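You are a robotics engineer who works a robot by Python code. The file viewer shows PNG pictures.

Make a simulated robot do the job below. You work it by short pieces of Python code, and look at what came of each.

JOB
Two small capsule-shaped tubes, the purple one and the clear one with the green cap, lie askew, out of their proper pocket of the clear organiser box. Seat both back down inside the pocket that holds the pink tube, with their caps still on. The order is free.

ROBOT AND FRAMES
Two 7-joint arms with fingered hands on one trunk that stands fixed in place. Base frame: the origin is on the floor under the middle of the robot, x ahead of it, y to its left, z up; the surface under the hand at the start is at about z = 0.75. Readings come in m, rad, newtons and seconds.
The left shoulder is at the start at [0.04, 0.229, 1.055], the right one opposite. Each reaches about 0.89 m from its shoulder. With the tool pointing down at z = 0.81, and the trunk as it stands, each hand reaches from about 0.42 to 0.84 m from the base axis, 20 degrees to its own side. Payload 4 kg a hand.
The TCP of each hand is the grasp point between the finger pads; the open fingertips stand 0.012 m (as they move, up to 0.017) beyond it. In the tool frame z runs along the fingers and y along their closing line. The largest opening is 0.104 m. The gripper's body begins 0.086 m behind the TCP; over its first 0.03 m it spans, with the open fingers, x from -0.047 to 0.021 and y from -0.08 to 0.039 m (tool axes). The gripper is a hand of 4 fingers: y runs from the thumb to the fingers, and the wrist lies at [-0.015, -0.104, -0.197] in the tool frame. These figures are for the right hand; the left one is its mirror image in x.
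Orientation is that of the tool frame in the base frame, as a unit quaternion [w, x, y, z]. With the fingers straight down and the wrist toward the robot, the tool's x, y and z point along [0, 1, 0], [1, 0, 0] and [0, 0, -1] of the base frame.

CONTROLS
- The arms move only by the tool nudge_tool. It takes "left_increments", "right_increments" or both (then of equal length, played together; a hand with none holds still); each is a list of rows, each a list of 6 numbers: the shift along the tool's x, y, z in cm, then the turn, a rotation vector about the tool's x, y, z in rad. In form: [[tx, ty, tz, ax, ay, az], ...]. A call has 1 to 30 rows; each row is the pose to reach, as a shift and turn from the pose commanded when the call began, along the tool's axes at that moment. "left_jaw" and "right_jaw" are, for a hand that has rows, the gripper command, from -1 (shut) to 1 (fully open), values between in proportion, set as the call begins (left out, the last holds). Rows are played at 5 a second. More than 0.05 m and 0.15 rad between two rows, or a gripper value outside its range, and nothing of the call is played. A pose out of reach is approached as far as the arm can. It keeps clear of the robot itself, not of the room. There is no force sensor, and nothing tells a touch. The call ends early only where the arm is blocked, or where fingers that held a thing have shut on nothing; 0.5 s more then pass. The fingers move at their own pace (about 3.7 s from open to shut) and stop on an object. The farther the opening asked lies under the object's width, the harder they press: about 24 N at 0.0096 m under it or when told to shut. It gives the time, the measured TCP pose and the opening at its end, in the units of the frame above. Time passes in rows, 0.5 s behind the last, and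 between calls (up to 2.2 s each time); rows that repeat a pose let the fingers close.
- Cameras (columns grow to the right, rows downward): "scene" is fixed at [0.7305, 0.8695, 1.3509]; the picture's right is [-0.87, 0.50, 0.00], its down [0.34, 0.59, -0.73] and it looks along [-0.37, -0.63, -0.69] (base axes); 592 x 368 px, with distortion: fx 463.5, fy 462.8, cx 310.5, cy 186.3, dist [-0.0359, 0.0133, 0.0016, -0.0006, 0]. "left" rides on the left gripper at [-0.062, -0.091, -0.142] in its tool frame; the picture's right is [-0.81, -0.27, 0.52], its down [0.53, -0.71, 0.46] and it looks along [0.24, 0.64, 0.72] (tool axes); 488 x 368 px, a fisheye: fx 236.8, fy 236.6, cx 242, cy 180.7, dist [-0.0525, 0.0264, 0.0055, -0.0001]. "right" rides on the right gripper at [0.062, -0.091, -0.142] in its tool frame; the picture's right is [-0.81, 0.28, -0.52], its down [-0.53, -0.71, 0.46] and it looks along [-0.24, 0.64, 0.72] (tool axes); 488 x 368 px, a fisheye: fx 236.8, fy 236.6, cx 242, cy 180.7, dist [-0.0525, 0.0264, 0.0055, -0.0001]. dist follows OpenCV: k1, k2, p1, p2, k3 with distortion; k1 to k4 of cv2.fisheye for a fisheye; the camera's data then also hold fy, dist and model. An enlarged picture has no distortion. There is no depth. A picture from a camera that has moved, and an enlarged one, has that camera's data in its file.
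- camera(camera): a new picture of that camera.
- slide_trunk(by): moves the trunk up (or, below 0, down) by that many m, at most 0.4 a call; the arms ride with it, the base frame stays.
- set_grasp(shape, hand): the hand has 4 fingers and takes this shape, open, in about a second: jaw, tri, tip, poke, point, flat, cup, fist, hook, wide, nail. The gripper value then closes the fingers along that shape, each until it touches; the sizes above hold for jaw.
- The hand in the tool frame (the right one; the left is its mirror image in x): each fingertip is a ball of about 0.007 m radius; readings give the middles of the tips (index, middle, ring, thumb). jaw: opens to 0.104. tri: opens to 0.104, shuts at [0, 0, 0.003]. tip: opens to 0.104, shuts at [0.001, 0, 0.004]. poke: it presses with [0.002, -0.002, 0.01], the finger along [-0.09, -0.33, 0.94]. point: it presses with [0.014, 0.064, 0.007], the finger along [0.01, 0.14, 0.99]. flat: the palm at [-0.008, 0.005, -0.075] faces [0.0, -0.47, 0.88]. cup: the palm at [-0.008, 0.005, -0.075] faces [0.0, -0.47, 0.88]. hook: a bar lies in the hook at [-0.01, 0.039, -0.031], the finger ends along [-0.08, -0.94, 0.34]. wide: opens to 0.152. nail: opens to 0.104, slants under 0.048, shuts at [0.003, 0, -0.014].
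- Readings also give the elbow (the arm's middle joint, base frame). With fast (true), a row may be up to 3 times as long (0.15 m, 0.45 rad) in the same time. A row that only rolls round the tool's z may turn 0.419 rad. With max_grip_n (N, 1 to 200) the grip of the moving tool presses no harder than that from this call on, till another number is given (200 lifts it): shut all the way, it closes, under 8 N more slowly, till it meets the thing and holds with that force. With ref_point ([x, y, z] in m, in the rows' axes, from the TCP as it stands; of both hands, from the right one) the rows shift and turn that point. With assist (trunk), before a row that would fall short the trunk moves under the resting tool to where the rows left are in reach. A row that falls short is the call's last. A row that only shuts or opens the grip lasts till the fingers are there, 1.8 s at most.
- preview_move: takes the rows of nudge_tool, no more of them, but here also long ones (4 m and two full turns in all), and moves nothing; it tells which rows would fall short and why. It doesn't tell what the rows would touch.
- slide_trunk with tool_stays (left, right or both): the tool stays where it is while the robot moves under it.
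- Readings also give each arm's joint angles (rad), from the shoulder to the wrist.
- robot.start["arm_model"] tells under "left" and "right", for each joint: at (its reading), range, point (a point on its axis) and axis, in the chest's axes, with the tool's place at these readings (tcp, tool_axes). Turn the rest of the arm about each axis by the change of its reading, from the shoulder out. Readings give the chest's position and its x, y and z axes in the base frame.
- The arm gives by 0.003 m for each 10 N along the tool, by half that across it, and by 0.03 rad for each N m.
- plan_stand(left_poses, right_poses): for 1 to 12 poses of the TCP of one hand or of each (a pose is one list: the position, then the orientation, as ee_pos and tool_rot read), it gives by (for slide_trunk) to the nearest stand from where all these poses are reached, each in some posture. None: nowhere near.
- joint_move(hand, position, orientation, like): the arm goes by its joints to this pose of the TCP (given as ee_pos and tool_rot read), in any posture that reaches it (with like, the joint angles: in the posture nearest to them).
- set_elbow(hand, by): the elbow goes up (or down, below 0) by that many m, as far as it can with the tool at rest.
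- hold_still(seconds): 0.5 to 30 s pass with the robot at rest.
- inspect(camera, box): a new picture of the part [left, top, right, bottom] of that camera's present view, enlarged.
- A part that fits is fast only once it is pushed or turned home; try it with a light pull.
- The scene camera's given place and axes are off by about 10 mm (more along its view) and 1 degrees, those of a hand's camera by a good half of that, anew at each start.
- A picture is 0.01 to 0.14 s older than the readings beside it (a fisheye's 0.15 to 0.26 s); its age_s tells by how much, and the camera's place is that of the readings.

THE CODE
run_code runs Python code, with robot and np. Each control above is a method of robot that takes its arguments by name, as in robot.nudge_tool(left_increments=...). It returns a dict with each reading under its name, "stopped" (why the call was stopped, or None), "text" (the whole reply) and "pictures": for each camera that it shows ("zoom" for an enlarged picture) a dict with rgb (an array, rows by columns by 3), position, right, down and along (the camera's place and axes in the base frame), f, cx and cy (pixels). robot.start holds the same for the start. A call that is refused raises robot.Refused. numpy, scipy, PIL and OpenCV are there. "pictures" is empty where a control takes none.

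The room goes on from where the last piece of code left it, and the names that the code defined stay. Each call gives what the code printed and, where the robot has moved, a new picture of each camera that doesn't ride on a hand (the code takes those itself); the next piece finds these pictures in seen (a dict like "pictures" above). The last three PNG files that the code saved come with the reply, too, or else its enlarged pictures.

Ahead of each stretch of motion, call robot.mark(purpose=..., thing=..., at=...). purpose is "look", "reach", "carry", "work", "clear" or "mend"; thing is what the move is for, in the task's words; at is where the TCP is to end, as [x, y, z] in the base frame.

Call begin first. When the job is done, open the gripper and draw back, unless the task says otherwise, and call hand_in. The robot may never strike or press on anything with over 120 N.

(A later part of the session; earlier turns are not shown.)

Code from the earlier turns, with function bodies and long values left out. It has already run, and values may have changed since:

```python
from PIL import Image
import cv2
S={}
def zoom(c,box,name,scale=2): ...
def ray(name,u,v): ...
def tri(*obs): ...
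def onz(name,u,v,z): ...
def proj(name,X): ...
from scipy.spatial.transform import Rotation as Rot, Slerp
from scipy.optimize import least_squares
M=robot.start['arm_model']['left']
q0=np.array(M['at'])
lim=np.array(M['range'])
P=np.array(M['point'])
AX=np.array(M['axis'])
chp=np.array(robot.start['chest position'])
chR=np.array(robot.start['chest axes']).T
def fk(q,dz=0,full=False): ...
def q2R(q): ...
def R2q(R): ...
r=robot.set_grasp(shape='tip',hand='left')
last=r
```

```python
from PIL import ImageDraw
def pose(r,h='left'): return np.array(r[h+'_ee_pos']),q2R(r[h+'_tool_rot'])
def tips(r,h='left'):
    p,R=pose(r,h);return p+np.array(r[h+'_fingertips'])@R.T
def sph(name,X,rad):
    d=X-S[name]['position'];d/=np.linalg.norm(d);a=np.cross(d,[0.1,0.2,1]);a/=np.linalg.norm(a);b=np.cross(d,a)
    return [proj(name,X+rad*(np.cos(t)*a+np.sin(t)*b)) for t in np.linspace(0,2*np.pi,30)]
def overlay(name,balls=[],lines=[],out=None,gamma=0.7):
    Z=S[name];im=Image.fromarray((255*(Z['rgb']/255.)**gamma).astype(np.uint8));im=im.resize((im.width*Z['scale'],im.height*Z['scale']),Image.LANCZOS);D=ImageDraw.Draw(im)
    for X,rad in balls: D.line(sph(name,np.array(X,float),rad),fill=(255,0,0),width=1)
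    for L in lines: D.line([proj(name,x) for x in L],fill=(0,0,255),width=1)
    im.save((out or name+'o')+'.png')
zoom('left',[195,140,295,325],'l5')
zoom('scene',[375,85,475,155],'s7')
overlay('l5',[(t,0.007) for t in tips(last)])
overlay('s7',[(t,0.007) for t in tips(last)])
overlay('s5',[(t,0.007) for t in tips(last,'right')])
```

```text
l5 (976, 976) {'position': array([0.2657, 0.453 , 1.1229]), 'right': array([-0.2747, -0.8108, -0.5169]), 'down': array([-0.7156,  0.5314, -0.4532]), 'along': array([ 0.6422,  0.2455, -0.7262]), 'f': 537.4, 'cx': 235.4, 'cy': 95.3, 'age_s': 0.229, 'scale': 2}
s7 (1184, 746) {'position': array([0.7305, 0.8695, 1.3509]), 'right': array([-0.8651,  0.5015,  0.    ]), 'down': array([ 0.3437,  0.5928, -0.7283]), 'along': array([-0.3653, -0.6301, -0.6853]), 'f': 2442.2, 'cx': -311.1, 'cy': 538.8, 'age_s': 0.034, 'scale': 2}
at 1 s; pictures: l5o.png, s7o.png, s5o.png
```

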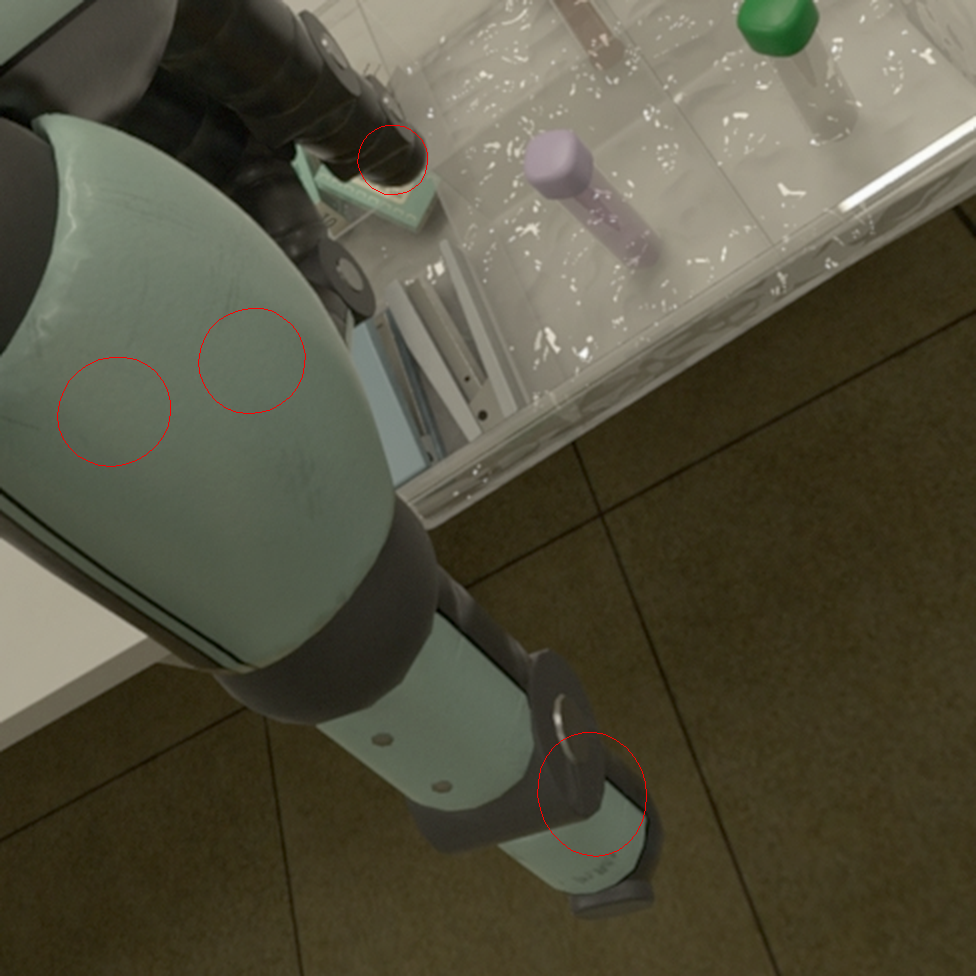

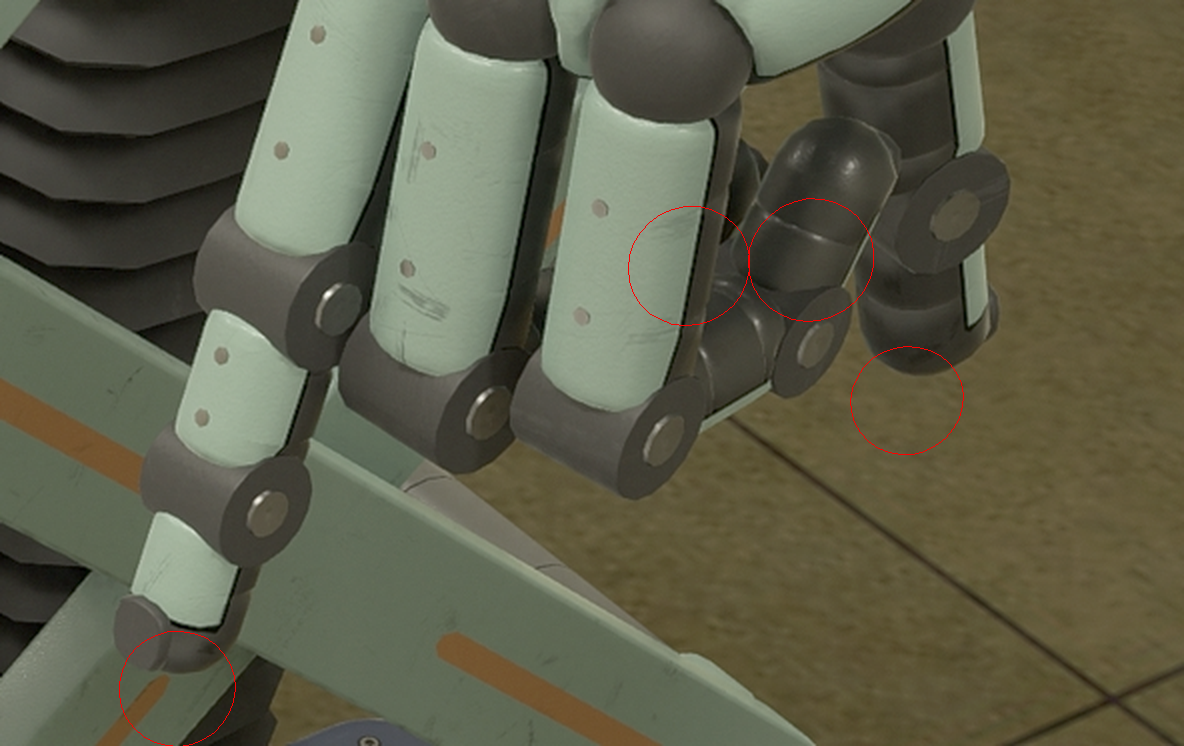

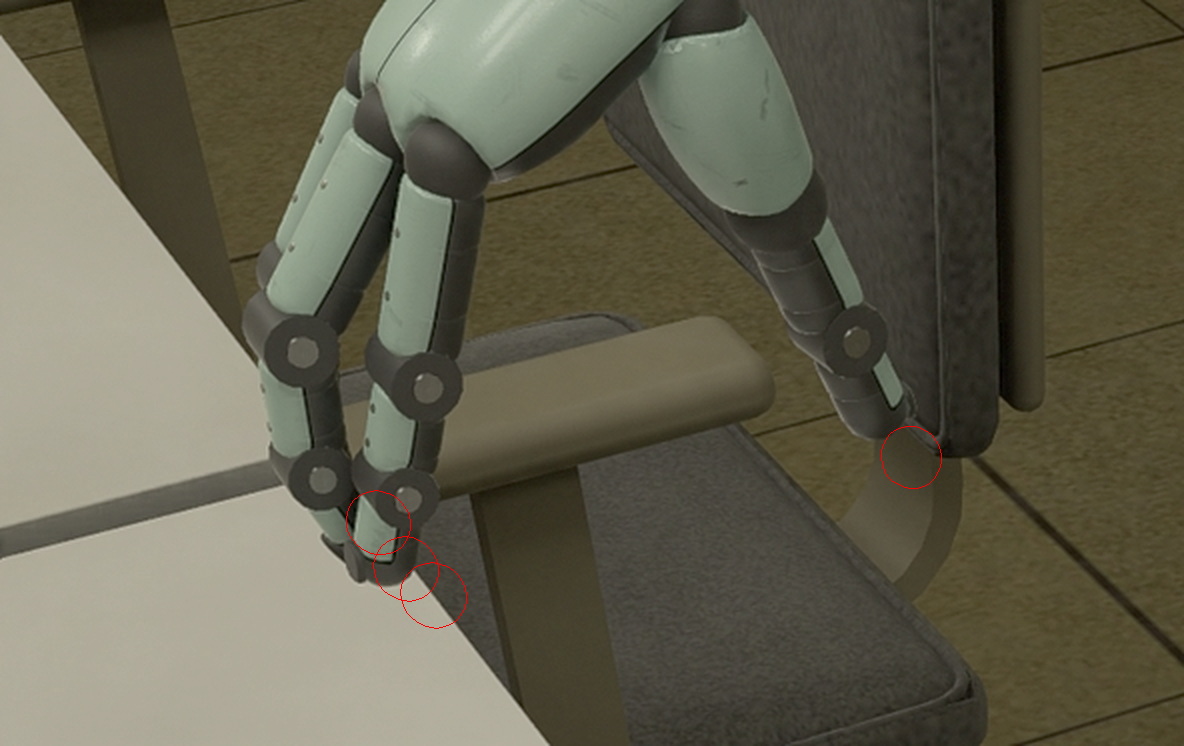

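```python
CAL={'s':np.zeros(6),'l':np.zeros(6),'r':np.zeros(6)}
def cam(name):
    Z=S[name];c=CAL[name[0]];R=np.array([Z['right'],Z['down'],Z['along']]).T
    return Z['position']+R@c[:3],R@Rot.from_rotvec(c[3:]).as_matrix()
def ray(name,u,v):
    Z=S[name];s=Z['scale'];u=(u+0.5)/s-0.5;v=(v+0.5)/s-0.5;p,R=cam(name)
    d=R@np.array([(u-Z['cx'])/Z['f'],(v-Z['cy'])/Z['f'],1]);return p,d/np.linalg.norm(d)
def proj(name,X):
    Z=S[name];s=Z['scale'];p,R=cam(name);d=R.T@(np.array(X)-p)
    return ((Z['cx']+Z['f']*d[0]/d[2]+0.5)*s-0.5,(Z['cy']+Z['f']*d[1]/d[2]+0.5)*s-0.5)
G0=dict(bx=0.578,by=0.476,yaw=0.057,zt=0.804,zf=0.752,L=0.125,W=0.099,W0=0.104,gx=0.517,gy=0.425,gh=0.082,px=0.514,py=0.517,ph=0.084,kx=0.609,ky=0.49)
G=dict(G0)
def B(u,v,z,g=None):
    g=g or G;c,s=np.cos(g['yaw']),np.sin(g['yaw']);return np.array([g['bx']+c*u-s*v,g['by']+s*u+c*v,z])
PT=dict(gt=lambda g:[g['gx'],g['gy'],g['zf']+g['gh']],gb=lambda g:[g['gx'],g['gy'],g['zf']+0.001],
 pt=lambda g:[g['px'],g['py'],g['zf']+g['ph']],pb=lambda g:[g['px'],g['py'],g['zf']+0.001],
 c1=lambda g:B(0,0,g['zt'],g),c2=lambda g:B(0,g['W'],g['zt'],g),c1f=lambda g:B(0,0,g['zf'],g),c2f=lambda g:B(0,g['W'],g['zf'],g),
 d1n=lambda g:B(-g['L'],0,g['zt'],g),d2n=lambda g:B(-g['L'],g['W'],g['zt'],g),d1f=lambda g:B(g['L'],0,g['zt'],g),d2f=lambda g:B(g['L'],g['W'],g['zt'],g),
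 le=lambda g:B(0,-g['W0'],g['zt'],g),kb=lambda g:[g['kx'],g['ky'],g['zf']+0.0095])
tl=tips(last);tr=tips(robot.start,'right')
OBS=[('s1',428,143,'gt',4),('l1',487,421,'gt',4),('r1',190,722,'gt',5),('s1',440,352,'gb',4),('l1',553,550,'gb',4),('r1',298,850,'gb',5),
('s1',637,378,'pt',4),('l1',240,588,'pt',4),('s1',637,598,'pb',4),('l1',338,695,'pb',4),('r1',70,745,'pb',6),
('s1',318,455,'c1',3),('s2',708,180,'c1',3),('s2',903,447,'c2',3),('s2',720,285,'c1f',5),('s2',908,552,'c2f',5),
('s1',745,232,'d1n',3),('l1',489,690,'d1n',4),('s1',997,500,'d2n',3),('s2',275,395,'d1f',6),('l1',202,277,'d1f',3),('l2',313,135,'d1f',4),('r1',496,610,'d1f',3),
('l1',24,413,'d2f',3),('r1',320,498,'d2f',3),('s1',121,183,'le',3),('l1',565,274,'le',3),('l2',545,588,'kb',6),('s2',632,358,'kb',6),
('s7',185,613,tl[0],6),('s7',920,317,tl[3],6),('s7',832,181,tl[2],6),('s5',385,553,tr[0],5),('s5',876,408,tr[3],5),('l5',392,151,tl[0],4),('l5',606,828,tl[3],8)]
def bundle(verbose=True):
    keys=list(G0)
    def res(x):
        for i,k in enumerate('slr'): CAL[k]=x[6*i:6*i+6]
        g=dict(zip(keys,x[18:]));o=[]
        for n,u,v,k,sg in OBS:
            X=PT[k](g) if isinstance(k,str) else k
            a,b=proj(n,X);o+=[(a-u)/sg,(b-v)/sg]
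        o+=list(x[:6]/[.007,.007,.012,.012,.012,.012])+list(x[6:12]/[.004,.004,.006,.007,.007,.007])+list(x[12:18]/[.004,.004,.006,.007,.007,.007])
        o+=list((x[18:]-np.array([G0[k] for k in keys]))/0.1)
        return np.array(o)
    s=least_squares(res,np.r_[CAL['s'],CAL['l'],CAL['r'],[G.get(k,G0[k]) for k in keys]],loss='soft_l1',x_scale=0.01)
    e=res(s.x);G.update(zip(keys,s.x[18:]));sd=np.sqrt(np.diag(np.linalg.inv(s.jac.T@s.jac)))
    print(CAL);print({k:(round(float(G[k]),4),round(float(d),4)) for k,d in zip(keys,sd[18:])})
    if verbose: print([(o[0],o[3] if isinstance(o[3],str) else 'tip',(e[2*i:2*i+2]*o[4]).round(0).tolist()) for i,o in enumerate(OBS) if np.abs(e[2*i:2*i+2]).max()>1])
bundle()
def topview(name,z,c,half,N=500):
    Z=S[name];p,R=cam(name);g=np.linspace(half,-half,N);X,Y=np.meshgrid(c[0]+g,c[1]+g,indexing='ij')
    d=(np.stack([X,Y,np.full_like(X,z)],-1)-p)@R
    return cv2.remap(Z['rgb'],(Z['cx']+Z['f']*d[...,0]/d[...,2]).astype('f'),(Z['cy']+Z['f']*d[...,1]/d[...,2]).astype('f'),cv2.INTER_CUBIC)
zoom('left',[245,160,290,205],'l6');zoom('left',[287,130,332,175],'l7')
zoom('scene',[290,238,345,298],'s8');zoom('scene',[256,200,311,260],'s9')
pt=PT['pt'](G);gt=PT['gt'](G)
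Image.fromarray(np.vstack([np.hstack([topview('s8',pt[2]-.002,pt,0.025),topview('l6',pt[2]-.002,pt,0.025)]),np.hstack([topview('s9',gt[2]-.002,gt,0.025),topview('l7',gt[2]-.002,gt,0.025)])])).save('tv.png')
```

```text
{'s': array([-0.0047,  0.0017,  0.0137, -0.0076,  0.0093,  0.011 ]), 'l': array([-0.0019,  0.0005,  0.0092, -0.0035,  0.0079, -0.0007]), 'r': array([ 0.0011, -0.0028,  0.0043,  0.0043, -0.0011,  0.0006])}
{'bx': (0.5775, 0.0013), 'by': (0.4776, 0.0014), 'yaw': (0.0461, 0.0043), 'zt': (0.7994, 0.0019), 'zf': (0.7475, 0.0022), 'L': (0.1228, 0.0008), 'W': (0.0975, 0.0008), 'W0': (0.1014, 0.001), 'gx': (0.5202, 0.0012), 'gy': (0.4289, 0.0015), 'gh': (0.0808, 0.0015), 'px': (0.5159, 0.0013), 'py': (0.5192, 0.0014), 'ph': (0.084, 0.0019), 'kx': (0.61, 0.0019), 'ky': (0.4918, 0.0017)}
[('s1', 'pb', [-1.0, -4.0]), ('l1', 'd1n', [-0.0, 6.0]), ('l2', 'd1f', [5.0, 2.0]), ('s7', 'tip', [-1.0, 6.0]), ('s7', 'tip', [-1.0, -9.0])]
l6 (976, 976) {'position': array([0.2657, 0.453 , 1.1229]), 'right': array([-0.2747, -0.8108, -0.5169]), 'down': array([-0.7156,  0.5314, -0.4532]), 'along': array([ 0.6422,  0.2455, -0.7262]), 'f': 1820.5, 'cx': 44.0, 'cy': 229.6, 'age_s': 0.229, 'scale': 2}
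l7 (976, 976) {'position': array([0.2657, 0.453 , 1.1229]), 'right': array([-0.2747, -0.8108, -0.5169]), 'down': array([-0.7156,  0.5314, -0.4532]), 'along': array([ 0.6422,  0.2455, -0.7262]), 'f': 1820.5, 'cx': -305.2, 'cy': 476.6, 'age_s': 0.229, 'scale': 2}
s8 (1184, 746) {'position': array([0.7305, 0.8695, 1.3509]), 'right': array([-0.8651,  0.5015,  0.    ]), 'down': array([ 0.3437,  0.5928, -0.7283]), 'along': array([-0.3653, -0.6301, -0.6853]), 'f': 2869.0, 'cx': 252.3, 'cy': -320.4, 'age_s': 0.034, 'scale': 2}
s9 (1184, 746) {'position': array([0.7305, 0.8695, 1.3509]), 'right': array([-0.8651,  0.5015,  0.    ]), 'down': array([ 0.3437,  0.5928, -0.7283]), 'along': array([-0.3653, -0.6301, -0.6853]), 'f': 2877.3, 'cx': 463.4, 'cy': -85.4, 'age_s': 0.034, 'scale': 2}
at 1 s; pictures: s8.png, s9.png, tv.png
```

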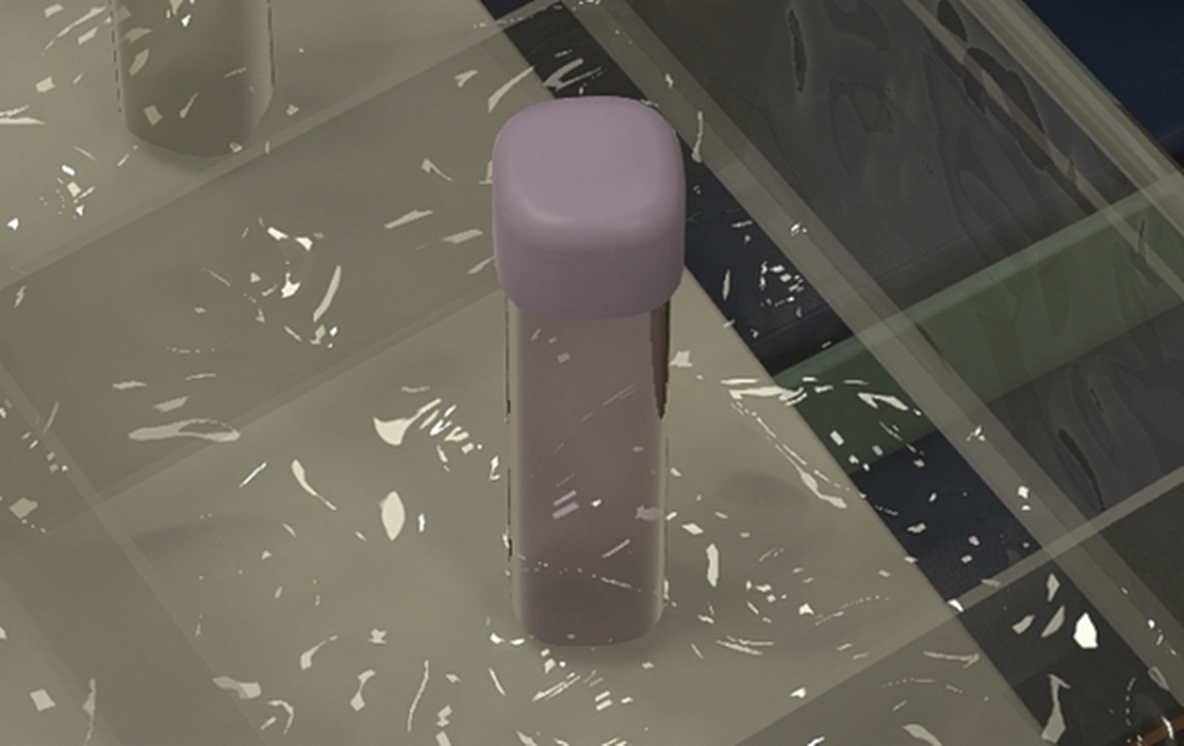

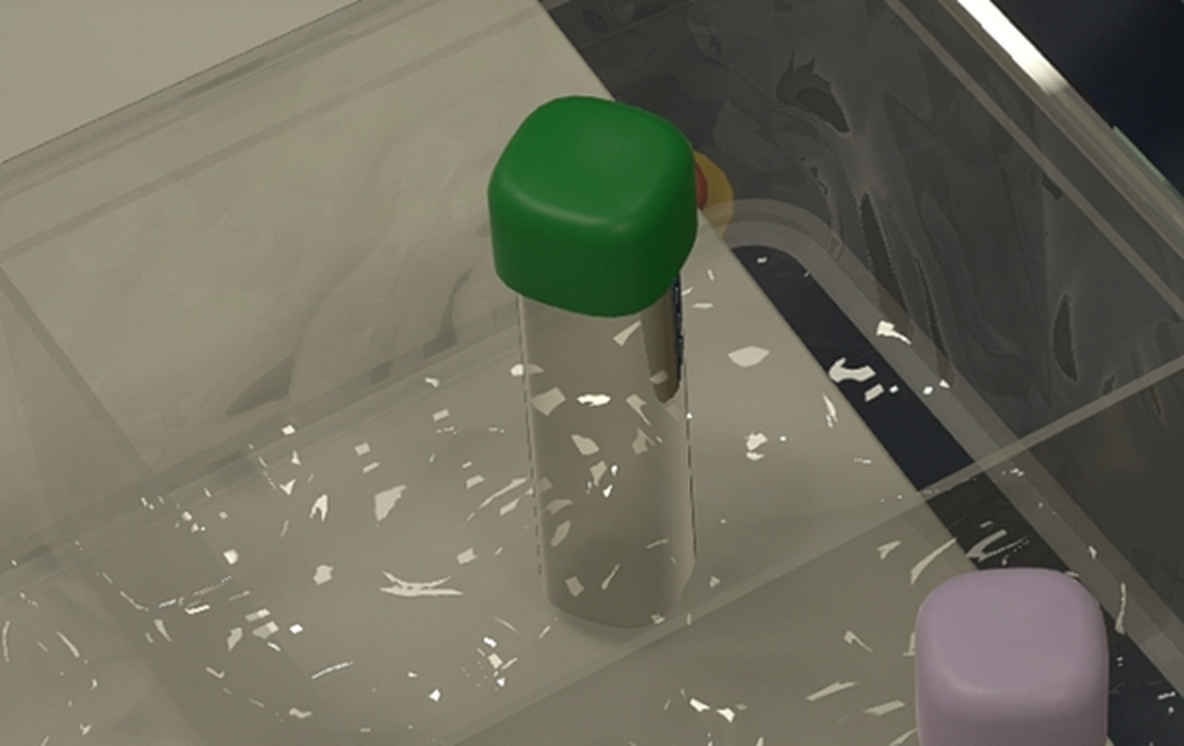

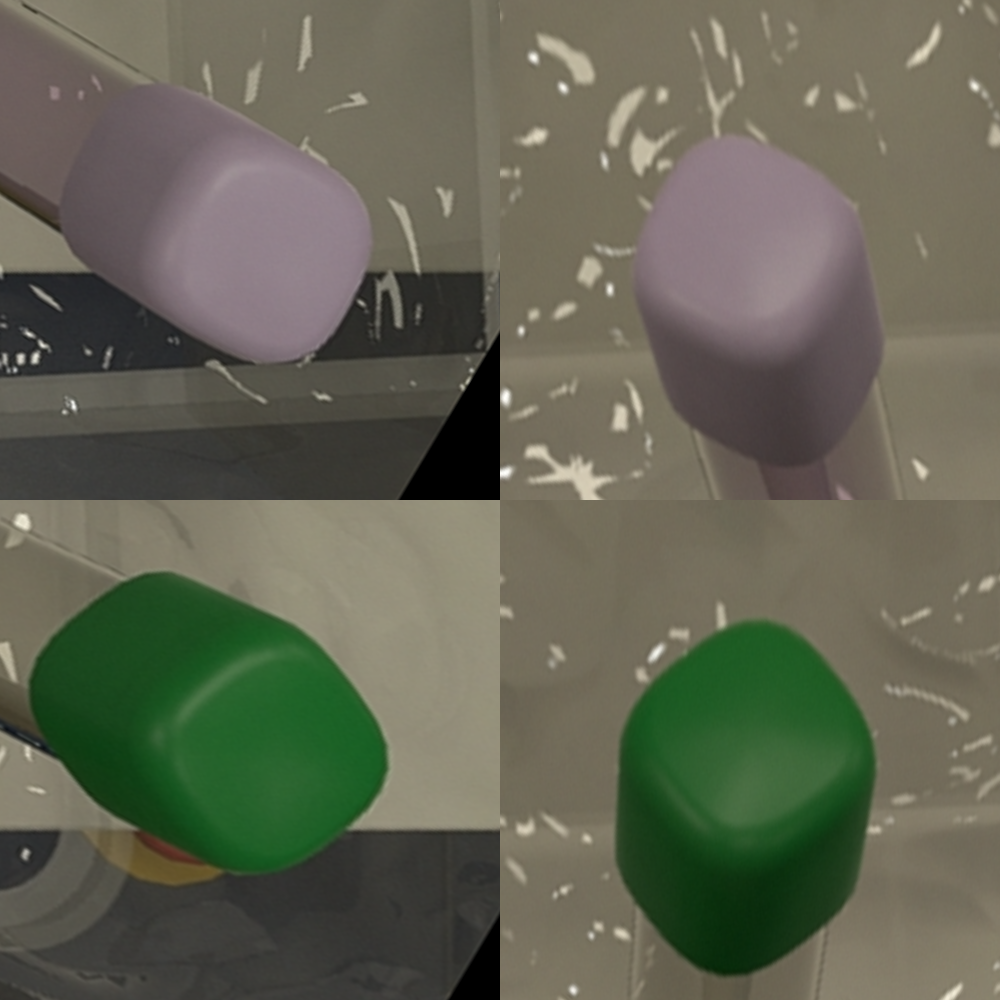

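```python
p0,R0=pose(last)
def ontool(name,u,v,x,pp=None):
    pp=pp or (p0,R0)
    p,d=ray(name,u,v);p=pp[1].T@(p-pp[0]);d=pp[1].T@d;return p+d*(x-p[0])/d[0]
for nm,a in dict(iPIP=('s7',338,310,0.003),iDIP=('s7',266,514,0.0055),mPIP=('s7',488,412,0.02),rPIP=('s7',664,440,0.038),rDIP=('s7',815,343,0.034),tIP=('s7',955,215,0.009),iMCP=('s6',490,200,-0.012),mMCP=('s6',545,252,0.011),rMCP=('s6',632,290,0.034),itip=('s7',185,613,0)).items(): print(nm,ontool(*a))
pr=pose(robot.start,'right')
for nm,a in dict(iMCP=('s5',447,160,0.012),iPIP=('s5',428,388,0.018),iDIP=('s5',408,499,0.015),tIP=('s5',856,342,0.009),tMCP=('s5',778,205,0.0),tCMC=('s5',700,10,0.0),tmid=('s5',730,115,0)).items(): print(nm,ontool(*a,pr))
# rim
print(tri(('l1',398,116),('r1',648,712),('s2',110,135)))
for z in [0.805,0.81,0.815]:
    print(z,[onz('l1',*a,z) for a in [(650,590),(200,252),(620,290)]],[onz('s1',*a,z) for a in [(800,250),(200,122)]],onz('s2',250,470,z))
```

```text
iPIP [ 0.003   0.0445 -0.0384]
iDIP [ 0.0055  0.0533 -0.0146]
mPIP [ 0.02    0.0355 -0.0313]
rPIP [ 0.038   0.0262 -0.0351]
rDIP [ 0.034   0.0003 -0.0362]
tIP [ 0.009  -0.0499 -0.0218]
iMCP [-0.012   0.0297 -0.0805]
mMCP [ 0.011   0.0349 -0.0817]
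rMCP [ 0.034   0.0333 -0.0845]
itip [0.     0.0587 0.0015]
iMCP [ 0.012   0.0302 -0.0802]
iPIP [ 0.018   0.0452 -0.0371]
iDIP [ 0.015   0.0536 -0.0126]
tIP [ 0.009  -0.0532 -0.0187]
tMCP [ 0.     -0.0427 -0.0492]
tCMC [ 0.     -0.0316 -0.0939]
tmid [ 0.     -0.0348 -0.0709]
(array([0.7086, 0.3818, 0.7984]), [0.0012, 0.0033, 0.0023])
0.805 [array([0.4547, 0.4188, 0.805 ]), array([0.7067, 0.4782, 0.805 ]), array([0.5556, 0.3692, 0.805 ])] [array([0.4497, 0.4874, 0.805 ]), array([0.5573, 0.3723, 0.805 ])] [0.7126 0.5027 0.805 ]
0.81 [array([0.4518, 0.4194, 0.81  ]), array([0.6998, 0.4778, 0.81  ]), array([0.5511, 0.3706, 0.81  ])] [array([0.4523, 0.4909, 0.81  ]), array([0.5589, 0.3769, 0.81  ])] [0.7128 0.506  0.81  ]
0.815 [array([0.4488, 0.42  , 0.815 ]), array([0.6928, 0.4775, 0.815 ]), array([0.5465, 0.372 , 0.815 ])] [array([0.4549, 0.4944, 0.815 ]), array([0.5606, 0.3814, 0.815 ])] [0.713  0.5094 0.815 ]
at 1 s; pictures: none, as the robot has not moved
```

```python
chp=np.array(robot.start['chest position'])+[0.010,0,-0.005]
def caps(w):
    h=w/2+0.007;k=(h-0.016)/0.042
    iP=[-0.006,0.031+0.014*k,-0.036];iD=[-0.002,0.023+0.030*k,-0.012];it=[0,h,0.004];iM=[-0.012,0.030,-0.080]
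    tM=[0,-0.031-0.012*k,-0.048];tI=[0,-0.024-0.028*k,-0.018];tt=[0,-h,0.003]
    L=[(iM,iP,0.0115),(iP,iD,0.0105),(iD,it,0.008),([0,-0.032,-0.094],[0,-0.033,-0.065],0.018),([0,-0.033,-0.065],tM,0.012),(tM,tI,0.0105),(tI,tt,0.008),
    ([0.011,0.034,-0.081],[0.011,0.033,-0.031],0.0115),([0.011,0.033,-0.031],[0.01,0.003,-0.026],0.0105),
    ([0.034,0.03,-0.084],[0.03,0.027,-0.036],0.0115),([0.03,0.027,-0.036],[0.026,0,-0.036],0.0105),([0.026,0,-0.036],[0.025,-0.007,-0.051],0.008),
    ([0.032,0.025,-0.09],[0.03,-0.045,-0.125],0.016),([-0.008,0.025,-0.09],[0,-0.045,-0.125],0.018),([0.015,-0.075,-0.16],[0.015,-0.104,-0.197],0.05),([-0.062,-0.091,-0.142],[-0.062,-0.091,-0.143],0.035)]
    Pts=[];Rr=[]
    for a,b,r in L:
        for t in np.linspace(0,1,8): Pts.append(np.array(a)*(1-t)+np.array(b)*t);Rr.append(r)
    return np.array(Pts),np.array(Rr)
def toB(X):
    c,s=np.cos(G['yaw']),np.sin(G['yaw']);d=np.atleast_2d(X)-[G['bx'],G['by'],0]
    return np.c_[c*d[:,0]+s*d[:,1],-s*d[:,0]+c*d[:,1],d[:,2]]
def walls():
    L,W,W0,zt,zf=[G[k] for k in ['L','W','W0','zt','zf']]
    return dict(long=([-.001,-W0,0],[.001,W+W0,zt]),d1=([-L,-.001,0],[L,.001,zt]),d2=([-L,W-.001,0],[L,W+.001,zt]),near=([-L-.01,-W0,0],[-L+.001,W+W0,zt+.007]),far=([L-.001,-W0,0],[L+.01,W+W0,zt+.007]),side=([-L,-W0-.01,0],[L,-W0+.001,zt+.007]),floor=([-1,-1,0],[1,1,zf]),pink=([0.033,0.003,0],[0.117,0.022,zf+0.019]))
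def clear(p,R,w,extra={}):
    Pt,Rr=caps(w);X=toB(p+Pt@R.T);o={}
    for k,(lo,hi) in {**walls(),**extra}.items():
        d=np.linalg.norm(np.maximum(0,np.maximum(np.array(lo)-X,X-np.array(hi))),axis=1)-Rr;o[k]=(round(float(d.min())*1000,1),int(d.argmin()//8))
    return sorted(o.items(),key=lambda a:a[1])[:3]
def ori(yaw,lean,roll=0):
    # yaw: direction of tool y; lean>0: hand body toward tool +x (ring side down); roll>0: body toward tool +y
    y=np.array([np.cos(np.radians(yaw)),np.sin(np.radians(yaw)),0]);z=np.array([0,0,-1.]);R=np.array([np.cross(y,z),y,z]).T
    return R@Rot.from_euler('x',roll,degrees=True).as_matrix()@Rot.from_euler('y',-lean,degrees=True).as_matrix()
print(ori(0,30),ori(0,0,20))
zg=G['zf']+0.055
for nm,xy,yaws in [('purple',(G['px'],G['py']),[-30,60]),('green',(G['gx'],G['gy']),[-52,38,128])]:
    for yw in yaws:
        for th in [40,45,50,55]:
            R=ori(yw,th);p=np.r_[xy,zg]-R[:,2]*0.0035
            wr=p+R@[0.015,-0.104,-0.197]
            print(nm,yw,th,clear(p,R,0.04),wr,round(np.linalg.norm(wr-[0.05,0.229,1.05]),3))
by=np.degrees(G['yaw'])
for v,roll in [(0.039,-5),(0.066,18)]:
    for lean in [25,30,35,40]:
        R=ori(by-90,-lean,roll);p=B(0.056,v,G['zf']+0.018)-R[:,2]*0.0035;wr=p+R@[0.015,-0.104,-0.197]
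        print('Q',v,lean,clear(p,R,0.026),wr,round(np.linalg.norm(wr-[0.05,0.229,1.05]),3),round(np.linalg.norm(wr[:2]-[0.05,0.229]),3))
    for lean in [10,15,20]:
        R=ori(by+90,-lean,-roll);p=B(0.061,v,G['zf']+0.018)-R[:,2]*0.0035;wr=p+R@[0.015,-0.104,-0.197]
        print('P',v,lean,clear(p,R,0.026),wr,round(np.linalg.norm(wr-[0.05,0.229,1.05]),3),round(np.linalg.norm(wr[:2]-[0.05,0.229]),3))
```

```text
[[ 0.     1.     0.   ]
 [ 0.866  0.    -0.5  ]
 [-0.5    0.    -0.866]] [[ 0.      0.9397 -0.342 ]
 [ 1.      0.      0.    ]
 [ 0.     -0.342  -0.9397]]
purple -30 40 [('long', (5.7, 9)), ('d2', (11.3, 10)), ('d1', (20.7, 2))] [0.496  0.6928 0.9465] 0.652
purple -30 45 [('long', (2.1, 9)), ('d2', (7.8, 10)), ('d1', (20.7, 2))] [0.502  0.7032 0.9337] 0.665
purple -30 50 [('long', (-0.8, 9)), ('d2', (4.7, 10)), ('d1', (20.7, 2))] [0.5074 0.7126 0.9199] 0.678
purple -30 55 [('long', (-4.2, 9)), ('d2', (2.6, 10)), ('d1', (20.7, 2))] [0.5122 0.7209 0.9052] 0.69
purple 60 40 [('d2', (3.0, 9)), ('d1', (13.2, 6)), ('near', (15.4, 10))] [0.3423 0.4994 0.9465] 0.411
purple 60 45 [('d2', (-1.2, 9)), ('near', (12.0, 11)), ('d1', (13.2, 6))] [0.3319 0.5054 0.9337] 0.412
purple 60 50 [('d2', (-5.3, 9)), ('near', (7.5, 11)), ('d1', (13.2, 6))] [0.3225 0.5108 0.9199] 0.413
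purple 60 55 [('d2', (-8.6, 9)), ('near', (3.2, 11)), ('d1', (13.2, 6))] [0.3142 0.5156 0.9052] 0.416
green -52 40 [('long', (3.0, 9)), ('d1', (12.2, 5)), ('side', (24.2, 2))] [0.5668 0.5973 0.9465] 0.643
green -52 45 [('long', (-1.2, 9)), ('d1', (10.7, 5)), ('side', (24.2, 2))] [0.5763 0.6047 0.9337] 0.657
green -52 50 [('long', (-5.4, 9)), ('d1', (9.2, 5)), ('side', (24.2, 2))] [0.5848 0.6114 0.9199] 0.67
green -52 55 [('long', (-8.8, 9)), ('d1', (6.2, 11)), ('side', (24.2, 2))] [0.5924 0.6173 0.9052] 0.683
green 38 40 [('d1', (4.7, 10)), ('near', (20.8, 5)), ('long', (28.3, 2))] [0.3519 0.4755 0.9465] 0.403
green 38 45 [('d1', (0.6, 10)), ('near', (19.1, 5)), ('long', (28.3, 2))] [0.3445 0.485  0.9337] 0.407
green 38 50 [('d1', (-3.5, 10)), ('near', (17.1, 5)), ('long', (28.3, 2))] [0.3378 0.4936 0.9199] 0.412
green 38 55 [('d1', (-7.4, 10)), ('near', (14.6, 12)), ('long', (28.3, 2))] [0.3319 0.5011 0.9052] 0.418
green 128 40 [('near', (-1.3, 9)), ('side', (13.9, 5)), ('d1', (14.9, 2))] [0.4737 0.2606 0.9465] 0.437
green 128 45 [('near', (-4.2, 9)), ('side', (12.5, 5)), ('d1', (14.9, 2))] [0.4642 0.2532 0.9337] 0.431
green 128 50 [('near', (-8.5, 9)), ('side', (10.8, 5)), ('d1', (14.9, 2))] [0.4556 0.2465 0.9199] 0.426
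green 128 55 [('near', (-10.3, 9)), ('side', (8.1, 11)), ('d1', (14.9, 2))] [0.4481 0.2406 0.9052] 0.424
Q 0.039 25 [('pink', (-7.7, 2)), ('d1', (-2.6, 0)), ('floor', (8.7, 6))] [0.555  0.6357 0.9438] 0.657 0.648
Q 0.039 30 [('pink', (-7.7, 2)), ('d1', (-3.0, 0)), ('floor', (8.7, 6))] [0.539  0.6344 0.9369] 0.645 0.635
Q 0.039 35 [('pink', (-7.7, 2)), ('d1', (-3.2, 0)), ('long', (6.8, 3))] [0.5235 0.633  0.9287] 0.634 0.622
Q 0.039 40 [('pink', (-7.6, 2)), ('d1', (-3.4, 0)), ('long', (1.0, 3))] [0.5089 0.6314 0.9191] 0.624 0.61
P 0.039 10 [('pink', (-6.8, 6)), ('d1', (1.8, 5)), ('floor', (7.8, 2))] [0.6606 0.4342 0.9739] 0.649 0.644
P 0.039 15 [('pink', (-6.8, 6)), ('d1', (1.6, 5)), ('floor', (7.8, 2))] [0.678  0.4348 0.9714] 0.665 0.661
P 0.039 20 [('pink', (-6.8, 6)), ('d1', (1.4, 5)), ('floor', (7.8, 2))] [0.695  0.4353 0.9674] 0.682 0.677
Q 0.066 25 [('d2', (0.7, 5)), ('floor', (3.4, 2)), ('pink', (4.0, 1))] [0.5574 0.5836 0.9765] 0.623 0.619
Q 0.066 30 [('d2', (0.4, 5)), ('long', (3.2, 0)), ('floor', (3.4, 2))] [0.5412 0.585  0.9699] 0.612 0.607
Q 0.066 35 [('long', (-2.8, 0)), ('d2', (0.1, 5)), ('pink', (3.1, 1))] [0.5257 0.5868 0.9621] 0.602 0.595
Q 0.066 40 [('long', (-8.9, 0)), ('d2', (-0.2, 5)), ('pink', (2.5, 1))] [0.5109 0.5891 0.9529] 0.593 0.585
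P 0.066 10 [('d2', (0.1, 1)), ('floor', (4.3, 6)), ('d1', (5.8, 3))] [0.6628 0.3867 0.9237] 0.645 0.633
P 0.066 15 [('d2', (-0.1, 1)), ('floor', (4.3, 6)), ('d1', (5.0, 3))] [0.6801 0.3883 0.9213] 0.663 0.65
P 0.066 20 [('d2', (-0.3, 1)), ('d1', (4.0, 3)), ('floor', (4.3, 6))] [0.6971 0.3903 0.9175] 0.68 0.667
at 1 s; pictures: none, as the robot has not moved
```

```python
def capedge(name,u,v,c,half):
    p,d=ray(name,u,v);n=p[:2]-c;n/=np.linalg.norm(n);t=((c+n*half-p[:2])@n)/(d[:2]@n);return (p+d*t)[2]-G['zf']
print('cap edge',capedge('s8',590,318,np.array([G['px'],G['py']]),0.0108),capedge('s9',615,316,np.array([G['gx'],G['gy']]),0.0125))
for n,a,b,z in [('s8',(493,190),(686,190),.825),('s8',(507,330),(669,330),.803),('s9',(490,200),(697,200),.822),('s9',(520,330),(684,330),.803)]: print(np.linalg.norm(onz(n,*a,z)-onz(n,*b,z)))
print('pink',toB(onz('s2',355,503,G['zf']+.011)),toB(onz('s2',632,358,G['zf']+.0095)))
GP=np.array([-0.0003,0,0.0035])
def place(ub,v,inc,roll,th,s=0.055,gap=0.001,gp=None):
    gp=GP if gp is None else gp
    U=B(1,0,0)-B(0,0,0);V=B(0,1,0)-B(0,0,0);i=np.radians(inc);t=U*np.cos(i)-np.array([0,0,1])*np.sin(i)
    y=Rot.from_rotvec(t*np.radians(roll)).apply(-V)
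    tt=np.array([np.sin(np.radians(th)),0,np.cos(np.radians(th))]);ty=np.array([0,1.,0])
    R=np.array([t,y,np.cross(t,y)]).T@np.array([tt,ty,np.cross(tt,ty)])
    return B(ub,v,G['zf']+0.0095*np.cos(i)+gap)-t*s-R@gp,R
def ik(p,R,qi,dz=0):
    def res(q):
        a,b=fk(q,dz);return np.r_[(a-p)*10,Rot.from_matrix(b@R.T).as_rotvec(),(q-qi)*0.01]
    s=least_squares(res,np.clip(qi,lim[:,0]+.03,lim[:,1]-.03),bounds=(lim[:,0]+.02,lim[:,1]-.02));return s.x,round(float(np.abs(s.fun[:6]).max()),4)
TH=37
Rp=ori(-30,TH);pp=np.array([G['px'],G['py'],G['zf']+0.056])-Rp@GP
print(clear(pp,Rp,0.042));qa=ik(pp,Rp,q0);print(qa)
for v,rolls in [(0.039,[-10,-5,0]),(0.042,[-5,0]),(0.064,[10,15,20]),(0.067,[15,20,25])]:
  for roll in rolls:
    for inc in [14,18]:
        p,R=place(0.110,v,inc,roll,TH);print(v,roll,inc,p,clear(p,R,0.026),ik(p,R,qa[0]))
for yw in [-52,-45]:
    Rg=ori(yw,TH);pg=np.array([G['gx'],G['gy'],G['zf']+0.054])-Rg@GP;print(clear(pg,Rg,0.042),ik(pg,Rg,qa[0]))
```

```text
cap edge 0.07022778871746505 0.06687550786010188
0.021797476918212287
0.018659046063505002
0.025296047122030704
0.020271161782196852
pink [[0.1142 0.012  0.7585]] [[0.0334 0.0124 0.757 ]]
[('long', (8.7, 9)), ('d2', (14.1, 10)), ('d1', (20.5, 2))]
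(array([ 0.9015,  0.7654,  0.2417,  0.6809,  1.1368, -1.962 , -0.7405]), 0.0006)
0.039 -10 14 [0.6303 0.5195 0.7739] [('d1', (-1.2, 0)), ('pink', (-0.3, 2)), ('long', (4.0, 3))] (array([ 0.7755,  0.66  ,  0.2909,  0.8348,  1.2553, -1.6152, -2.1513]), 0.0001)
0.039 -10 18 [0.6315 0.5196 0.7776] [('d1', (1.0, 1)), ('pink', (3.1, 2)), ('d2', (11.6, 4))] (array([ 0.8416,  0.6722,  0.2371,  0.7704,  1.2275, -1.6392, -2.1131]), 0.0001)
0.039 -5 14 [0.6303 0.5193 0.774 ] [('d1', (-3.9, 0)), ('pink', (-2.0, 2)), ('long', (7.2, 3))] (array([ 0.7598,  0.6675,  0.2482,  0.8934,  1.2326, -1.6058, -2.1529]), 0.0001)
0.039 -5 18 [0.6315 0.5194 0.7776] [('d1', (-1.3, 0)), ('pink', (1.5, 2)), ('long', (15.1, 3))] (array([ 0.8289,  0.678 ,  0.194 ,  0.8262,  1.2055, -1.6351, -2.1179]), 0.0001)
0.039 0 14 [0.6303 0.5191 0.774 ] [('d1', (-5.8, 0)), ('pink', (-3.7, 2)), ('long', (5.7, 0))] (array([ 0.745 ,  0.677 ,  0.2042,  0.9497,  1.209 , -1.5949, -2.1541]), 0.0001)
0.039 0 18 [0.6316 0.5192 0.7776] [('d1', (-4.4, 0)), ('pink', (-0.2, 2)), ('long', (13.1, 0))] (array([ 0.8168,  0.6854,  0.1497,  0.8804,  1.183 , -1.6295, -2.1224]), 0.0001)
0.042 -5 14 [0.6301 0.5223 0.774 ] [('pink', (-2.0, 2)), ('d1', (-0.9, 0)), ('long', (7.2, 3))] (array([ 0.7679,  0.6716,  0.247 ,  0.8773,  1.2317, -1.6071, -2.1628]), 0.0001)
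0.042 -5 18 [0.6314 0.5224 0.7776] [('d1', (1.0, 0)), ('pink', (1.5, 2)), ('d2', (12.7, 5))] (array([ 0.8382,  0.6818,  0.1922,  0.8087,  1.2038, -1.6359, -2.1286]), 0.0001)
0.042 0 14 [0.6302 0.5221 0.774 ] [('pink', (-3.7, 2)), ('d1', (-2.8, 0)), ('long', (5.7, 0))] (array([ 0.7522,  0.6806,  0.2035,  0.9351,  1.2084, -1.5962, -2.1636]), 0.0001)
0.042 0 18 [0.6314 0.5221 0.7776] [('d1', (-1.8, 0)), ('pink', (-0.2, 2)), ('long', (13.1, 0))] (array([ 0.825 ,  0.6887,  0.1486,  0.8645,  1.1815, -1.6303, -2.1326]), 0.0001)
0.064 10 14 [0.6292 0.5437 0.7739] [('d2', (-2.6, 5)), ('long', (0.8, 0)), ('pink', (8.2, 1))] (array([ 0.7717,  0.7244,  0.1111,  0.9452,  1.1549, -1.5771, -2.2326]), 0.0001)
0.064 10 18 [0.6304 0.5437 0.7776] [('d2', (-2.2, 5)), ('long', (7.9, 0)), ('pink', (11.1, 1))] (array([ 0.8548,  0.7256,  0.054 ,  0.8641,  1.1243, -1.6184, -2.2134]), 0.0002)
0.064 15 14 [0.6292 0.5435 0.7739] [('long', (-2.2, 0)), ('d2', (-0.4, 5)), ('pink', (6.8, 1))] (array([ 0.7533,  0.7362,  0.0671,  1.0046,  1.1299, -1.5617, -2.2292]), 0.0001)
0.064 15 18 [0.6304 0.5435 0.7775] [('d2', (-0.3, 5)), ('long', (5.2, 0)), ('pink', (9.4, 1))] (array([ 0.8369,  0.7348,  0.0111,  0.9245,  1.1014, -1.6086, -2.2131]), 0.0001)
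0.064 20 14 [0.6291 0.5433 0.7738] [('long', (-5.2, 0)), ('d2', (1.5, 5)), ('pink', (5.4, 1))] (array([ 0.7369,  0.7498,  0.0214,  1.0608,  1.103 , -1.5452, -2.2253]), 0.0001)
0.064 20 18 [0.6304 0.5433 0.7775] [('d2', (1.5, 5)), ('long', (2.3, 0)), ('pink', (8.0, 1))] (array([ 0.8208,  0.7456, -0.0329,  0.9818,  1.0765, -1.5975, -2.2129]), 0.0001)
0.067 15 14 [0.629  0.5465 0.7739] [('d2', (-3.4, 5)), ('long', (-2.2, 0)), ('pink', (9.3, 1))] (array([ 0.7598,  0.7386,  0.067 ,  0.9912,  1.1294, -1.5623, -2.2388]), 0.0001)
0.067 15 18 [0.6303 0.5465 0.7775] [('d2', (-3.3, 5)), ('long', (5.2, 0)), ('pink', (11.7, 1))] (array([ 0.8443,  0.7368,  0.0106,  0.9099,  1.0999, -1.6087, -2.2234]), 0.0002)
0.067 20 14 [0.629  0.5463 0.7738] [('long', (-5.2, 0)), ('d2', (-1.5, 5)), ('pink', (7.8, 1))] (array([ 0.7424,  0.7518,  0.0219,  1.0486,  1.1028, -1.5457, -2.2346]), 0.0001)
0.067 20 18 [0.6303 0.5463 0.7775] [('d2', (-1.5, 5)), ('long', (2.3, 0)), ('pink', (10.5, 1))] (array([ 0.8271,  0.7474, -0.0329,  0.9687,  1.0755, -1.5975, -2.2227]), 0.0001)
0.067 25 14 [0.629  0.5461 0.7738] [('long', (-7.5, 0)), ('d2', (0.4, 5)), ('pink', (6.1, 1))] (array([ 0.7272,  0.7668, -0.0249,  1.1028,  1.0739, -1.5281, -2.2296]), 0.0001)
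0.067 25 18 [0.6302 0.5461 0.7774] [('long', (-1.0, 0)), ('d2', (0.7, 5)), ('d1', (8.7, 7))] (array([ 0.8118,  0.7594, -0.0777,  1.0244,  1.049 , -1.5852, -2.2218]), 0.0001)
[('long', (4.4, 9)), ('d1', (11.7, 5)), ('side', (23.5, 2))] (array([ 0.9387,  0.7472, -0.2279,  0.7743,  1.5118, -1.9871, -0.7903]), 0.0001)
[('long', (4.7, 9)), ('d1', (12.3, 5)), ('side', (25.7, 2))] (array([ 0.8283,  0.7078,  0.0072,  0.9058,  1.3923, -1.9871, -0.6634]), 0.0)
at 1 s; pictures: none, as the robot has not moved
```

```python
from scipy.interpolate import CubicSpline, PchipInterpolator
CMD=[np.array([0.3547,0.5156,0.981]),q2R([-0.002,0.7065,0.7075,0.0])]
def path(wps,vmax=0.028,wmax=0.11,start=None,nmin=3):
    W=[tuple(start or CMD)]+list(wps);Rs=W[0][1]
    Pp=np.array([w[0] for w in W]);Rv=np.array([Rot.from_matrix(Rs.T@w[1]).as_rotvec() for w in W])
    d=np.maximum(np.linalg.norm(np.diff(Pp,axis=0),axis=1)/vmax,np.linalg.norm(np.diff(Rv,axis=0),axis=1)/wmax)+1e-6
    s=np.r_[0,np.cumsum(d)];f=PchipInterpolator(s,np.c_[Pp,Rv]);n=int(min(30,max(nmin,np.ceil(s[-1]*1.3))))
    t=np.arange(1,n+1)/n;t=0.4*t+0.6*(3*t*t-2*t**3)
    return [(x[:3],Rs@Rot.from_rotvec(x[3:]).as_matrix()) for x in f(t*s[-1])]
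def rows(L): return [[float(a) for a in np.r_[100*CMD[1].T@(p-CMD[0]),Rot.from_matrix(CMD[1].T@R).as_rotvec()]] for p,R in L]
def jaw(w): return 2*w/0.104-1
def go(L,**kw):
    global last
    r=robot.nudge_tool(left_increments=rows(L),**kw);last=r;p,R=pose(r)
    CMD[0],CMD[1]=L[-1]
    print('t',r['t'],'stopped',r['stopped'],'pos',p,'err mm',(p-CMD[0])*1000,'rot err',Rot.from_matrix(R@CMD[1].T).as_rotvec(),'w',r['left_gripper_width'])
    print(' tips',r['left_fingertips'],'q',r['left_joint angles'],'elbow',r['left_elbow'],'chest',r['chest position'])
    if r['stopped']: print(r['text'])
    return r
TH=40;SG=0.060
Rp=ori(-30,TH);pp=np.array([G['px'],G['py'],G['zf']+SG])-Rp@GP
print(clear(pp,Rp,0.042))
pre=pp-Rp[:,2]*0.025+[0,0,0.03]
mid=((CMD[0]+pre)/2+[0.01,0,0.025],ori(-17,22))
L=path([mid,(pre,Rp)]);print(len(L),[clear(p,R,0.08)[0] for p,R in L[-4:]])
pl,Rl=place(0.110,0.036,18,-10,TH,SG)
print(robot.preview_move(left_increments=rows(L+[(pp,Rp),(pp+[0,0,0.07],Rp),(pl+[0,0,0.07],Rl),(pl,Rl)]))['text'])
```

```text
[('long', (9.8, 9)), ('d2', (15.0, 10)), ('d1', (21.2, 2))]
12 [('near', (84.1, 6)), ('near', (68.5, 6)), ('near', (57.5, 6)), ('long', (49.7, 2))]
left hand would fall short: row 12 (row 12: the arm is stretched; short by 0.005 m and 0.017 rad; another posture of the arm reaches the last pose; with assist the robot looks for a place from which the rows are in reach)
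left fingertips at the last pose, as now bent (base frame): [[0.632, 0.459, 0.787], [0.61, 0.525, 0.82], [0.619, 0.532, 0.835], [0.621, 0.574, 0.769]]
at 1 s; pictures: scene
```

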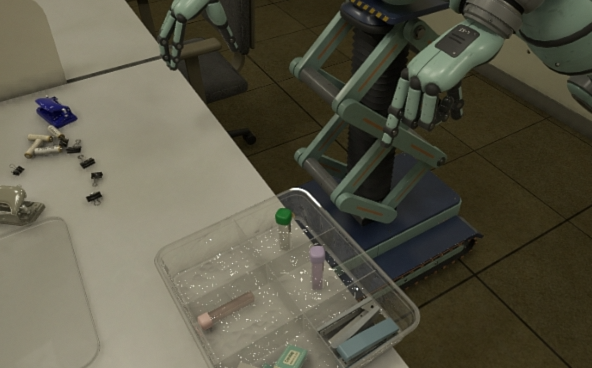

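```python
for yw,th in [(-30,37),(-25,40),(-25,37),(-20,40),(-20,37),(-15,40)]:
    Rp=ori(yw,th);pp=np.array([G['px'],G['py'],G['zf']+SG])-Rp@GP
    pre=pp+[0,0,0.05];mid=((CMD[0]+pre)/2+[0.02,0,0.025],ori(yw*.55,th*.55))
    L=path([mid,(pre,Rp)]);pl,Rl=place(0.110,0.036,18,-10,th,SG)
    print(yw,th,len(L),clear(pp,Rp,0.042),ik(pp,Rp,q0))
    print('  ',robot.preview_move(left_increments=rows(L+[(pp,Rp),(pp+[0,0,0.07],Rp),(pl+[0,0,0.07],Rl),(pl,Rl)]))['text'].split('\n')[0])
    print('  ',robot.plan_stand(left_poses=[list(map(float,pp))+R2q(Rp),list(map(float,pl))+R2q(Rl)])['text'])
```

```text
-30 37 11 [('long', (12.2, 9)), ('d2', (17.4, 10)), ('d1', (21.3, 2))] (array([ 0.9046,  0.7673,  0.24  ,  0.6879,  1.1407, -1.9673, -0.7315]), 0.0006)
   every row is in reach
   by: None
-25 40 11 [('long', (11.0, 9)), ('d2', (14.0, 10)), ('d1', (23.3, 2))] (array([ 0.8514,  0.7734,  0.2749,  0.7287,  1.1903, -1.9373, -0.6305]), 0.0006)
   every row is in reach
   by: None
-25 37 10 [('long', (13.3, 9)), ('d2', (16.4, 10)), ('d1', (23.3, 2))] (array([ 0.8032,  0.7808,  0.2631,  0.8153,  1.22  , -1.9142, -0.6117]), 0.0005)
   every row is in reach
   by: None
-20 40 10 [('long', (12.7, 9)), ('d2', (13.3, 10)), ('d1', (25.4, 2))] (array([ 0.748 ,  0.7855,  0.2981,  0.8558,  1.2657, -1.877 , -0.5141]), 0.0005)
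   every row is in reach
   by: None
-20 37 10 [('long', (14.8, 9)), ('d2', (15.7, 10)), ('d1', (25.5, 2))] (array([ 0.71  ,  0.7944,  0.286 ,  0.9268,  1.2804, -1.8513, -0.5026]), 0.0004)
   every row is in reach
   by: -0.1
-15 40 10 [('d2', (12.0, 9)), ('long', (14.8, 9)), ('d1', (27.7, 2))] (array([ 0.6523,  0.7979,  0.321 ,  0.9677,  1.3225, -1.8076, -0.4077]), 0.0004)
   every row is in reach
   by: None
at 1 s; pictures: scene
```

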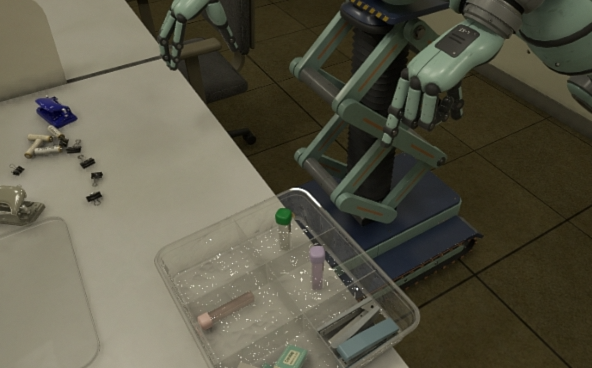

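```python
yw,TH=-25,40
Rp=ori(yw,TH);pp=np.array([G['px'],G['py'],G['zf']+SG])-Rp@GP
pre=pp+[0,0,0.047];mid=((CMD[0]+pre)/2+[0.02,0,0.025],ori(yw*.55,TH*.55))
robot.mark(purpose='reach',thing='purple tube',at=[float(a) for a in pp])
r=go(path([mid,(pre,Rp)],vmax=0.024,wmax=0.09),left_jaw=jaw(0.042));r_pre1=r
zoom('left',[190,130,350,290],'l8')
zoom('scene',[230,170,400,330],'s10')
zoom('right',[0,20,120,180],'r2')
for n in ['l8','s10','r2']: overlay(n,[(t,0.007) for t in tips(r)[[0,3]]]+[(PT[k](G),0.001) for k in PT])
```

```text
t 5.6 stopped None pos [0.5165 0.52   0.8582] err mm [-0.4017 -1.4865  1.177 ] rot err [-0.0005 -0.0025 -0.0042] w 0.0405
 tips [[0.0002, 0.0283, 0.0038], [0.009, -0.0044, -0.0469], [0.0259, -0.007, -0.0551], [0.0004, -0.0297, 0.0022]] q [0.885, 1.005, -0.239, 0.817, 1.745, -1.773, -0.51] elbow [0.2043, 0.5173, 0.954] chest [0.0151, -0.0004, 1.0527]
l8 (976, 976) {'position': array([0.4512, 0.5983, 1.0073]), 'right': array([-0.6545, -0.7461,  0.1223]), 'down': array([-0.5949,  0.4084, -0.6923]), 'along': array([ 0.4665, -0.5259, -0.7112]), 'f': 616.7, 'cx': 150.9, 'cy': 146.5, 'age_s': 0.243, 'scale': 2}
s10 (1184, 746) {'position': array([0.7305, 0.8695, 1.3509]), 'right': array([-0.8651,  0.5015,  0.    ]), 'down': array([ 0.3437,  0.5928, -0.7283]), 'along': array([-0.3653, -0.6301, -0.6853]), 'f': 1076.1, 'cx': 285.2, 'cy': 38.0, 'age_s': 0.082, 'scale': 2}
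r2 (976, 976) {'position': array([0.4093, 0.1623, 1.0783]), 'right': array([ 0.2734, -0.8101,  0.5185]), 'down': array([-0.7146, -0.5319, -0.4543]), 'along': array([ 0.6439, -0.2463, -0.7244]), 'f': 227.9, 'cx': 488.6, 'cy': 488.6, 'age_s': 0.185, 'scale': 2}
at 6 s; pictures: scene, l8o.png, s10o.png, r2o.png
```

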